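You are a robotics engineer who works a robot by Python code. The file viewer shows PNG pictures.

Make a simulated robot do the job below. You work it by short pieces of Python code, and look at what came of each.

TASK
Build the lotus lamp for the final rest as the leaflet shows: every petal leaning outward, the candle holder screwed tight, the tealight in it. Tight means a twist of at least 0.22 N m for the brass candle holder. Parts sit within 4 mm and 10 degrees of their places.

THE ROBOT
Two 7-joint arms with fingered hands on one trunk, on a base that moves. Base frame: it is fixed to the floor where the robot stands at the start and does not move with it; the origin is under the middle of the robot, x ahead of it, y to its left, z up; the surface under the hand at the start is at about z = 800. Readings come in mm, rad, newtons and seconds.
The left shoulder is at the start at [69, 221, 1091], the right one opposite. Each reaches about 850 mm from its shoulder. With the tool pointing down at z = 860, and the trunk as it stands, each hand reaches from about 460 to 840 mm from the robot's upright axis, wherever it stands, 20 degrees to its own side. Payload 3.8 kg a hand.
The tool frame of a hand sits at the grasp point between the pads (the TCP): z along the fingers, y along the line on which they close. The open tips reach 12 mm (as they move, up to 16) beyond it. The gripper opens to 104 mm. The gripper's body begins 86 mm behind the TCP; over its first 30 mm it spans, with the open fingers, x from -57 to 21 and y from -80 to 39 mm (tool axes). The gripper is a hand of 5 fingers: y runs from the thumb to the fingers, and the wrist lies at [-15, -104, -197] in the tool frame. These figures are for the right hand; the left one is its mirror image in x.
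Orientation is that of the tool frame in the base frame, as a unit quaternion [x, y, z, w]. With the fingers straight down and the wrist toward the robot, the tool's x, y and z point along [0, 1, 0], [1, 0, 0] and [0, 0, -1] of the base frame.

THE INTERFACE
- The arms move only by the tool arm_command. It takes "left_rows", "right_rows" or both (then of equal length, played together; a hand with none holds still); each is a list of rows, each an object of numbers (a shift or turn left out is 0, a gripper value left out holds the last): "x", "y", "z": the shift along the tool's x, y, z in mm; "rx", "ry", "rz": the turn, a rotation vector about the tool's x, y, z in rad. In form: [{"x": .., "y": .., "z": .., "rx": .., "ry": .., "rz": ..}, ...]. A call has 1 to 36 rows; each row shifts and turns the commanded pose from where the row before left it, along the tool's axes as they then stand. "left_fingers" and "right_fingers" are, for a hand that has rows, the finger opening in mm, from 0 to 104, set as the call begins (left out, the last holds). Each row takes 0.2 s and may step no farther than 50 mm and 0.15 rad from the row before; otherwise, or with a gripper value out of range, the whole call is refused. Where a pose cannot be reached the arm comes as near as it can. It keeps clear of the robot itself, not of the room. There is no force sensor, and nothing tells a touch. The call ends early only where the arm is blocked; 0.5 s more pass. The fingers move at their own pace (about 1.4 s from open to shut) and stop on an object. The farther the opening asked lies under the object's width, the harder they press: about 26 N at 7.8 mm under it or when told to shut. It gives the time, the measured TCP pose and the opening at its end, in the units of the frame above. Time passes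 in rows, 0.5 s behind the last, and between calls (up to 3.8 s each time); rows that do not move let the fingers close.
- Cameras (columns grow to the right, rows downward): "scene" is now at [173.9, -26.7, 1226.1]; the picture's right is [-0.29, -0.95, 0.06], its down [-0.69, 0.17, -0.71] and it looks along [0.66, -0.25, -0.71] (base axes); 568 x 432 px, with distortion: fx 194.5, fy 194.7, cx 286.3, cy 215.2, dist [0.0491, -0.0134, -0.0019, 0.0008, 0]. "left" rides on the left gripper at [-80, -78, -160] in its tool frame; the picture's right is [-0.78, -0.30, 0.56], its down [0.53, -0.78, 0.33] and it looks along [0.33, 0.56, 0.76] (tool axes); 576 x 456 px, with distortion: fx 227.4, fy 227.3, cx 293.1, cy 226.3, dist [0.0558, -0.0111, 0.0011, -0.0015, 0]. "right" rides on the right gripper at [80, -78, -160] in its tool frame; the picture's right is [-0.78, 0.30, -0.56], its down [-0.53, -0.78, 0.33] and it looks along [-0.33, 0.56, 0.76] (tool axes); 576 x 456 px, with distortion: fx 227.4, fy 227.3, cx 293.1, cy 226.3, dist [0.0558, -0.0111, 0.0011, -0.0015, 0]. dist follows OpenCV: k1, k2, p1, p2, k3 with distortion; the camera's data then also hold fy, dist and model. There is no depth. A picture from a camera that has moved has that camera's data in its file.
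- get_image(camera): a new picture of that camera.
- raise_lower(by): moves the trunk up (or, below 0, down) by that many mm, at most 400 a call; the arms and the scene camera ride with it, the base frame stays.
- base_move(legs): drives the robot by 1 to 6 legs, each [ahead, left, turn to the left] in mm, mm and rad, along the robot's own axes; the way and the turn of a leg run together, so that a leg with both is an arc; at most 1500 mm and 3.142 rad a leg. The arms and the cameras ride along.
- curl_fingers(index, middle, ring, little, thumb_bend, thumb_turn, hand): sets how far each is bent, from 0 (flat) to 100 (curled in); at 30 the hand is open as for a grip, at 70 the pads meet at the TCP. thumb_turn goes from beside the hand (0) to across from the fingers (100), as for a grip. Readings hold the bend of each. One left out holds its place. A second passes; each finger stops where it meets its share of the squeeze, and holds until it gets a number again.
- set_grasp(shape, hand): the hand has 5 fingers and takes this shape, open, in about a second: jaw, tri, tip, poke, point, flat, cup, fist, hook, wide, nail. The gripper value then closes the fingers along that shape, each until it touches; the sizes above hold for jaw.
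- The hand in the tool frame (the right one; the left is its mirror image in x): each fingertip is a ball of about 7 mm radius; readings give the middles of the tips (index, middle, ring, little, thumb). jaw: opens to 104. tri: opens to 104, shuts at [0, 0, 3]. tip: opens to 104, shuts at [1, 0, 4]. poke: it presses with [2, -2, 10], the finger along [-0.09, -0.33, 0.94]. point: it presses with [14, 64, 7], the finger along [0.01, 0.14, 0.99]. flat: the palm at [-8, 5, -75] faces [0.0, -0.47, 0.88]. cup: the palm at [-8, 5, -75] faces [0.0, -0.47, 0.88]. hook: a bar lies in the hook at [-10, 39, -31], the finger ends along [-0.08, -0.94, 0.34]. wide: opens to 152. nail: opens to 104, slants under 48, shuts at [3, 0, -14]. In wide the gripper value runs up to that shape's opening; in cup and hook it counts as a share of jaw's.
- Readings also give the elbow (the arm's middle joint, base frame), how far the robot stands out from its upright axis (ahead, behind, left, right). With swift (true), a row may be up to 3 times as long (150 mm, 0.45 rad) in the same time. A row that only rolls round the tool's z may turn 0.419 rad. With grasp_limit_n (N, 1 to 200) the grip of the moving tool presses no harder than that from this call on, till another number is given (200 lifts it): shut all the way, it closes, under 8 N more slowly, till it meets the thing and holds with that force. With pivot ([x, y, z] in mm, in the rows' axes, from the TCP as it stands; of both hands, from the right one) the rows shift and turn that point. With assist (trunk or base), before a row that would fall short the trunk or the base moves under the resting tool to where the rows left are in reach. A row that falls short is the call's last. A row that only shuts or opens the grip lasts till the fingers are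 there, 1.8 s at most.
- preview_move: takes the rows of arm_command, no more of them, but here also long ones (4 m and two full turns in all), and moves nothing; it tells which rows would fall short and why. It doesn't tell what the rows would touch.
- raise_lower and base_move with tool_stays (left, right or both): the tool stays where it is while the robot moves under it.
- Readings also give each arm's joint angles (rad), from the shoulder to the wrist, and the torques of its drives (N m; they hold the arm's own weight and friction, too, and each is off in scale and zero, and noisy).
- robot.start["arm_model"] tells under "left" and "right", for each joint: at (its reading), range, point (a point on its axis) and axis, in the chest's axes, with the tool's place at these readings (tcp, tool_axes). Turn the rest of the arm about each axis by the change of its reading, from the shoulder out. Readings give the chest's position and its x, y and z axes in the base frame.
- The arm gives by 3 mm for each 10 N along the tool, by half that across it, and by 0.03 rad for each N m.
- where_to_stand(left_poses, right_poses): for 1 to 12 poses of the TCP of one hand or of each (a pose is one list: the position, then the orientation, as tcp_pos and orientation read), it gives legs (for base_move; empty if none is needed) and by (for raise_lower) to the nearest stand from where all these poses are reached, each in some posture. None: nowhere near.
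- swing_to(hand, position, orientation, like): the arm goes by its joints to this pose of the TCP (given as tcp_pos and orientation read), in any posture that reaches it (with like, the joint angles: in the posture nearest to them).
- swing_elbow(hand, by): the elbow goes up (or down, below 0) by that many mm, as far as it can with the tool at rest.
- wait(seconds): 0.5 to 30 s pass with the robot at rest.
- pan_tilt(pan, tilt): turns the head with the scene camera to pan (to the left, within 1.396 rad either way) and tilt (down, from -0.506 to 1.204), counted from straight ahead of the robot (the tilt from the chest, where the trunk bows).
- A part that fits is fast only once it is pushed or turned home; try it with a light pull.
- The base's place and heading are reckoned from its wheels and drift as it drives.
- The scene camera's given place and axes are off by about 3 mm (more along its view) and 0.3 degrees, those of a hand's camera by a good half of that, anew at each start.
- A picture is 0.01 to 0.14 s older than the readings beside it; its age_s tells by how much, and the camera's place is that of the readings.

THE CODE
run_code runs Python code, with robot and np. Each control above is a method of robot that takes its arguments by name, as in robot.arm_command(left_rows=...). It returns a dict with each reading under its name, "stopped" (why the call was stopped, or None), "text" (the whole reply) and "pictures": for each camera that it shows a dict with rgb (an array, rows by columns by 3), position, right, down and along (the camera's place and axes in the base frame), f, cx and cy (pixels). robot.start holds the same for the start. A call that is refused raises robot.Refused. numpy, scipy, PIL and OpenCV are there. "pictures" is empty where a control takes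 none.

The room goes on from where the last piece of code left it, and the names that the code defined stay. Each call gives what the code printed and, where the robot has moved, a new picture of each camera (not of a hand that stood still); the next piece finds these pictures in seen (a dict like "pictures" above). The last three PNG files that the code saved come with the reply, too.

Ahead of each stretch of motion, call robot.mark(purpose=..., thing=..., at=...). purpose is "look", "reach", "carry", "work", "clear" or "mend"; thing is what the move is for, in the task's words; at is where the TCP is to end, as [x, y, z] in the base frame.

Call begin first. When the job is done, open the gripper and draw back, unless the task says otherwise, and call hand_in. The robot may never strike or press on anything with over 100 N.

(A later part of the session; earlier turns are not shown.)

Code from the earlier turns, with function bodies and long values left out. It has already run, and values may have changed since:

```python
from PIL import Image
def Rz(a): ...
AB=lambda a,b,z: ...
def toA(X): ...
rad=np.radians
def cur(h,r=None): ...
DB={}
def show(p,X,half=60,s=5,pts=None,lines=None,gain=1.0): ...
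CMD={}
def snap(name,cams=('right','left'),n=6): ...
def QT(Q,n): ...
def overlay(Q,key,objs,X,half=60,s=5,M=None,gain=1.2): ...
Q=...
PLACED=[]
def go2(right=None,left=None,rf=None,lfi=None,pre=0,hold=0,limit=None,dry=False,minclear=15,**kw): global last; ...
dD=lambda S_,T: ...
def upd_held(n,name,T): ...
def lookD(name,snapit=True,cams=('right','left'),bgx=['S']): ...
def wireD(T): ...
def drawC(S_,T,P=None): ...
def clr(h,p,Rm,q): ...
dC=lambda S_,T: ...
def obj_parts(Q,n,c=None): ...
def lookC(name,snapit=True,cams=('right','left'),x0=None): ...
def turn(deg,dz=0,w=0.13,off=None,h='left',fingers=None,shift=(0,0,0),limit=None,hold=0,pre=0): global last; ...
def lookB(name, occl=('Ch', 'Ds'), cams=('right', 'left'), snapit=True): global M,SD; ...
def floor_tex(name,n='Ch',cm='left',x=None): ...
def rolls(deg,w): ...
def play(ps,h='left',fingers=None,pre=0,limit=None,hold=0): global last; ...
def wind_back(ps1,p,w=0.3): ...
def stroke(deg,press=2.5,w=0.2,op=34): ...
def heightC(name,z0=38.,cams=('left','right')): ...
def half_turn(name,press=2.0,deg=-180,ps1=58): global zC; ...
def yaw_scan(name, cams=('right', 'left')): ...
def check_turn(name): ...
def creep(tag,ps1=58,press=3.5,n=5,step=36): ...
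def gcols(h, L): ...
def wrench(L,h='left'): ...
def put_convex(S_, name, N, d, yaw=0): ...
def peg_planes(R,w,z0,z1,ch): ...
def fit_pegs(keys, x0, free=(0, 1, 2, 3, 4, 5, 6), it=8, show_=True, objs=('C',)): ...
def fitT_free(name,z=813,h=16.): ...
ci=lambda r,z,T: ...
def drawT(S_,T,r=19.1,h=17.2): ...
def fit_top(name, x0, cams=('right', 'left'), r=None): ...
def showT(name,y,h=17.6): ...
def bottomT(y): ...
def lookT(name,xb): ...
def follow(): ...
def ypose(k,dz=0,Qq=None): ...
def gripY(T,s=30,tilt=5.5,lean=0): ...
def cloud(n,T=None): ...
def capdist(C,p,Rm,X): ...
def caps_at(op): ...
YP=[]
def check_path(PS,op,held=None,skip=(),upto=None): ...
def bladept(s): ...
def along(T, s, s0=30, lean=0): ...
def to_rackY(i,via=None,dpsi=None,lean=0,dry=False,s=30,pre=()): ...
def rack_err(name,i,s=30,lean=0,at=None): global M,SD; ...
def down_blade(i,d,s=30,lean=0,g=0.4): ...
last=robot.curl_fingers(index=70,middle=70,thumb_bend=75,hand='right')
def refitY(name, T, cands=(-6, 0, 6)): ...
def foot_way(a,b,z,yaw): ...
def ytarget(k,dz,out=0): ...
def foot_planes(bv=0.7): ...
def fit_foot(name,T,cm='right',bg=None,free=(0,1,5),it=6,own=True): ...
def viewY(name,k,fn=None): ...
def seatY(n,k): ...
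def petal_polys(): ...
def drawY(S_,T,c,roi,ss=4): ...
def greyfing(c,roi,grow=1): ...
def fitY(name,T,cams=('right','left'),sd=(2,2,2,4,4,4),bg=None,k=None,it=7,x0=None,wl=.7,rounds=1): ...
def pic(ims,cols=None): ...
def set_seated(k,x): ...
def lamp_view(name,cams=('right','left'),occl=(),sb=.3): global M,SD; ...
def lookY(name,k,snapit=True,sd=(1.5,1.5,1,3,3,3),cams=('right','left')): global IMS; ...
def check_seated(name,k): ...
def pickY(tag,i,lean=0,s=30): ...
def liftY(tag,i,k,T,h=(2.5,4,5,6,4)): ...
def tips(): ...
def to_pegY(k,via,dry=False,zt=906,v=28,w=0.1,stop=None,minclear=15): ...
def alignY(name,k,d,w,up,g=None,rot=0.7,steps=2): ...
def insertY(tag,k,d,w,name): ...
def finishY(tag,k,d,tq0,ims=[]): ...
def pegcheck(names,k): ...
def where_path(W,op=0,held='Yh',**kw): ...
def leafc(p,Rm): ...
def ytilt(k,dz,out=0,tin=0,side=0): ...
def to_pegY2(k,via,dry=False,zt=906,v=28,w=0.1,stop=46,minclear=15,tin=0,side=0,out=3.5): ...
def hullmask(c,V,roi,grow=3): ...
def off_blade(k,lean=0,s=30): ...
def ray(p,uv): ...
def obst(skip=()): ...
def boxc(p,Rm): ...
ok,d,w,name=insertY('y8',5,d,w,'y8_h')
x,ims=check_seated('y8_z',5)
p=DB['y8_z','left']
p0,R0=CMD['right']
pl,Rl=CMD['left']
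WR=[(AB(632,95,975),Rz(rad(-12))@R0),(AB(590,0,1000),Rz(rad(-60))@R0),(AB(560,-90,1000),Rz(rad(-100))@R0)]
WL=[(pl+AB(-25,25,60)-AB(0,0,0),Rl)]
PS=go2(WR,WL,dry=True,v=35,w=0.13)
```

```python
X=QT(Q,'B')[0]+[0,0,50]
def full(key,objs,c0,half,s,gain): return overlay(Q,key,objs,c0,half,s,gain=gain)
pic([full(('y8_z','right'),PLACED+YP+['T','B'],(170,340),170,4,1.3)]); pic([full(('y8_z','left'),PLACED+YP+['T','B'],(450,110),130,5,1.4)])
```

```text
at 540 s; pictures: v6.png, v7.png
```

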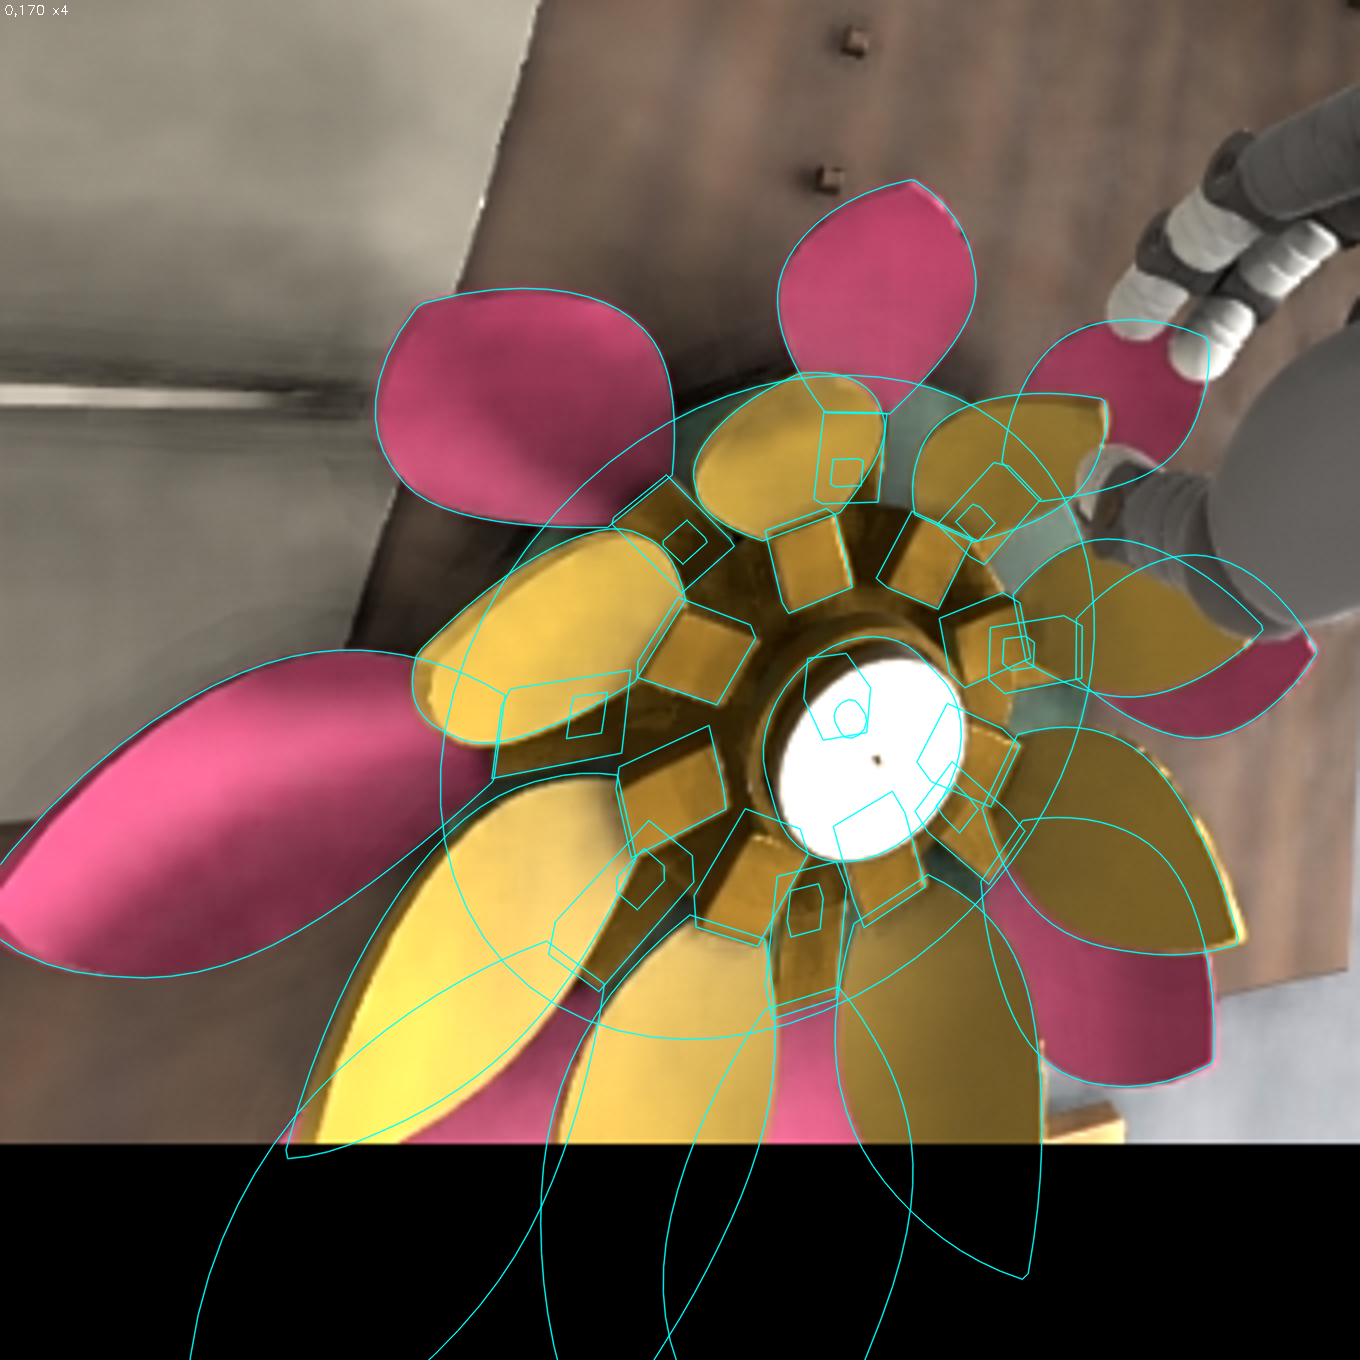

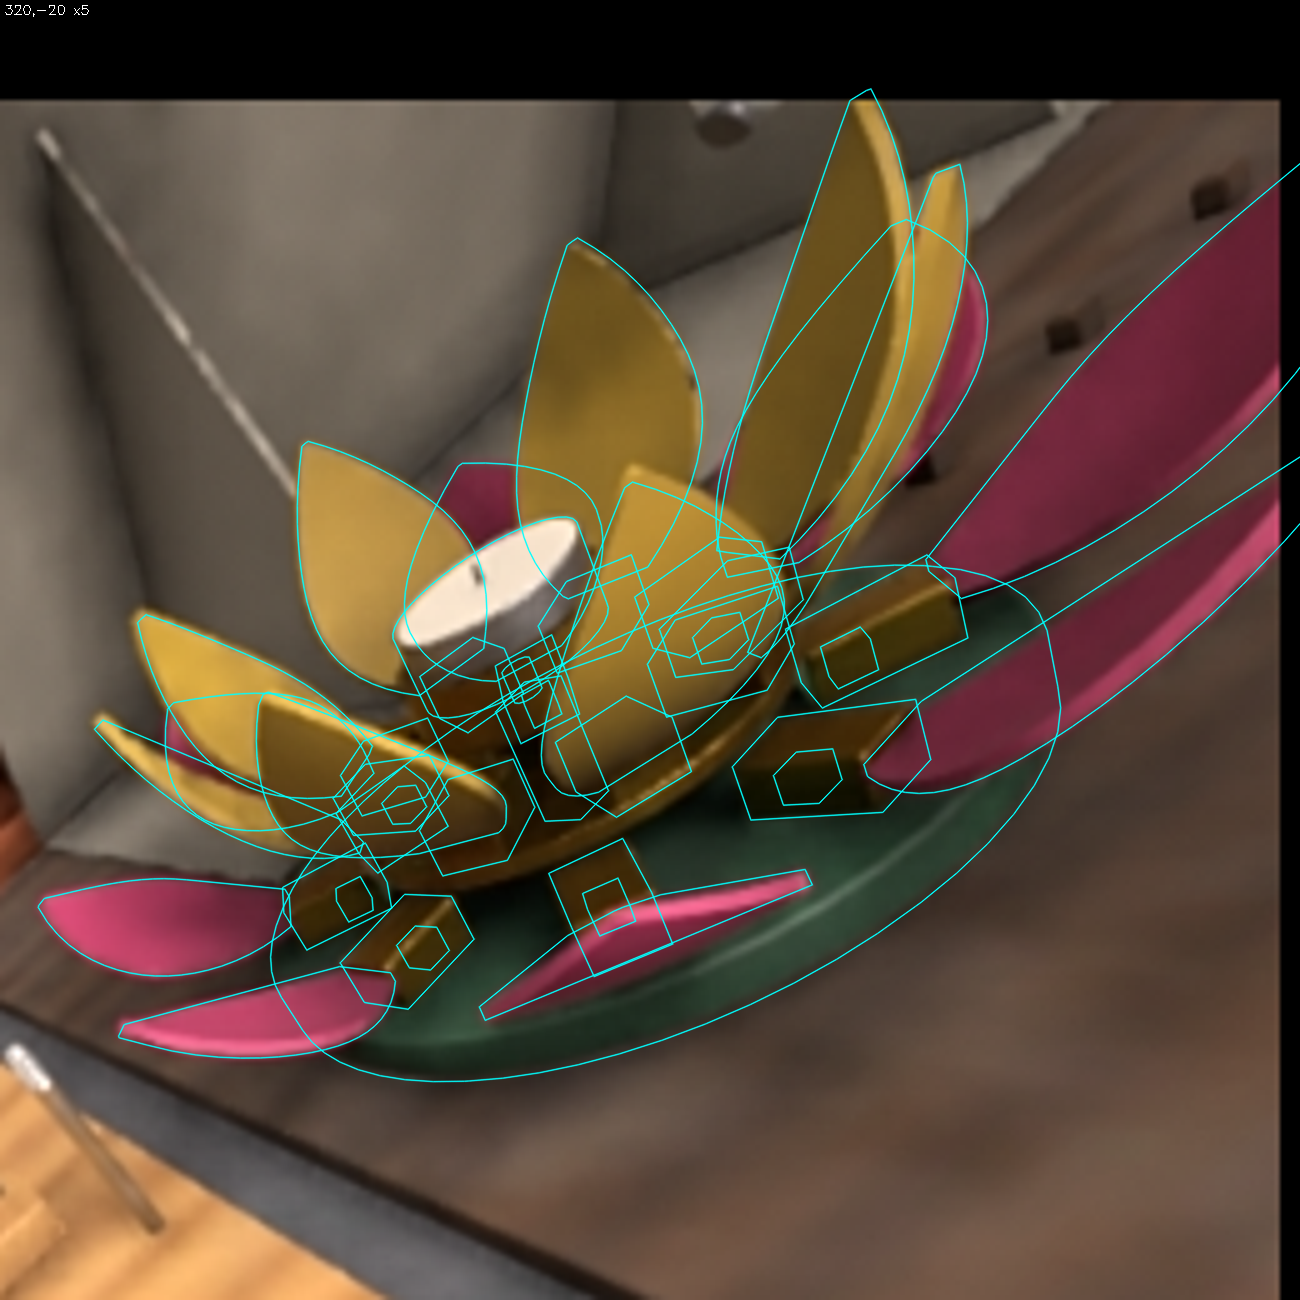

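```python
robot.mark(purpose="clear",thing="lotus lamp",at=WR[-1][0].tolist())
go2(WR,WL,rf=104,lfi=104,v=35,w=0.13)
snap('end',('right','left','scene'))
cs=DB['end','scene']; pic([show(cs,QT(Q,'B')[0]+[0,0,45],70,8,gain=1.25)])
```

```text
rows 15 clear leaflet/other hand (59, 252) 
t 542.9 | right A[561.9, -89.7, 997.6] op 95.6 q [2.35, 1.44, -1.74, 2.34, 2.33, -1.68, -1.24] | left A[558.6, 443.9, 954.1] op 96.0 q [1.94, 1.77, -1.74, 2.23, 1.88, -0.54, -0.39]
   err right [ 1.9  0.3 -2.4]
   err left [ 2.2 -0.8  0.5]
at 547 s; pictures: scene, right, left, v8.png
```

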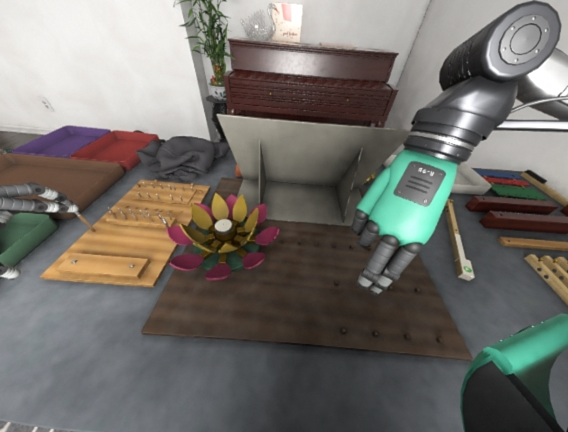

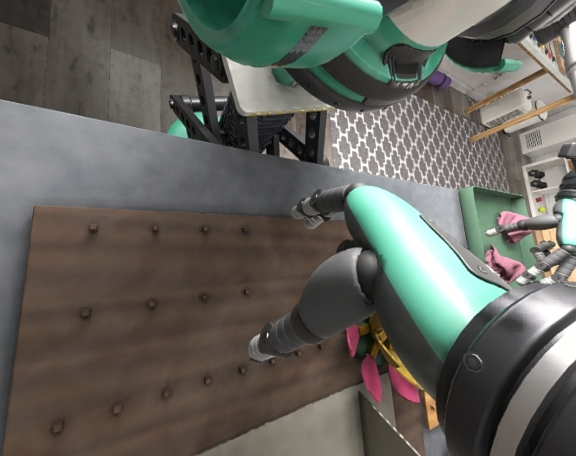

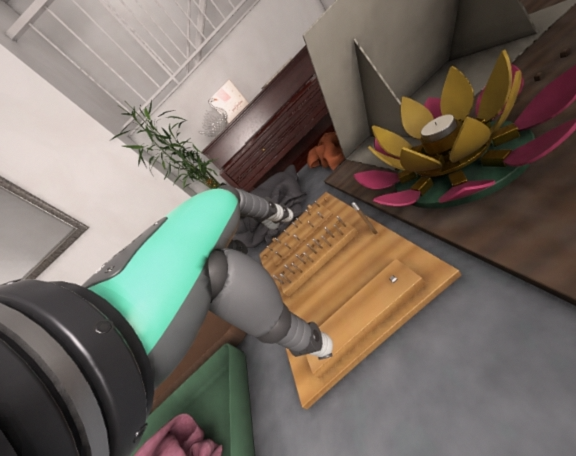

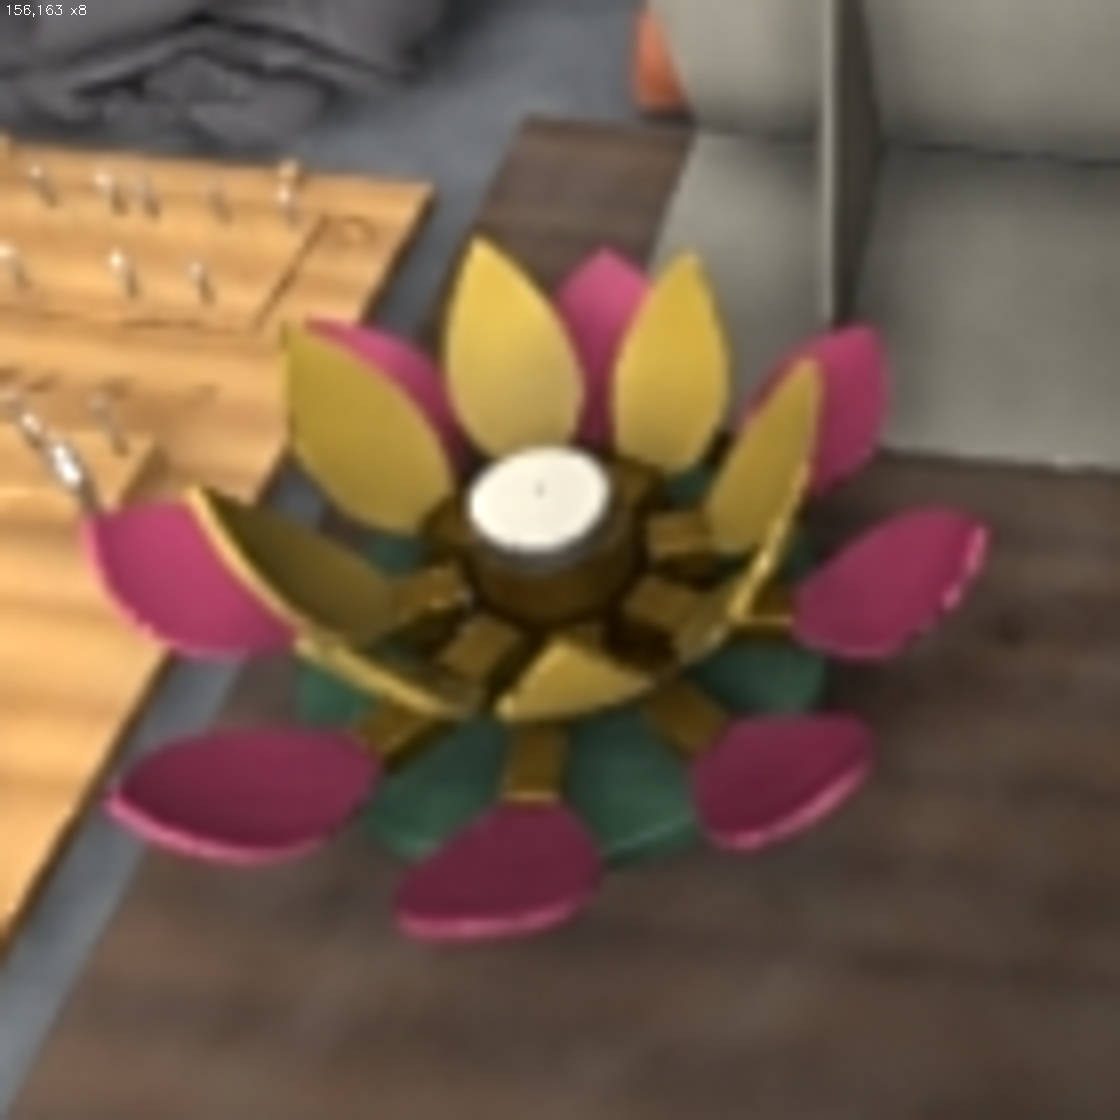

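Request:
hand_in()

```text
Handed in.
```

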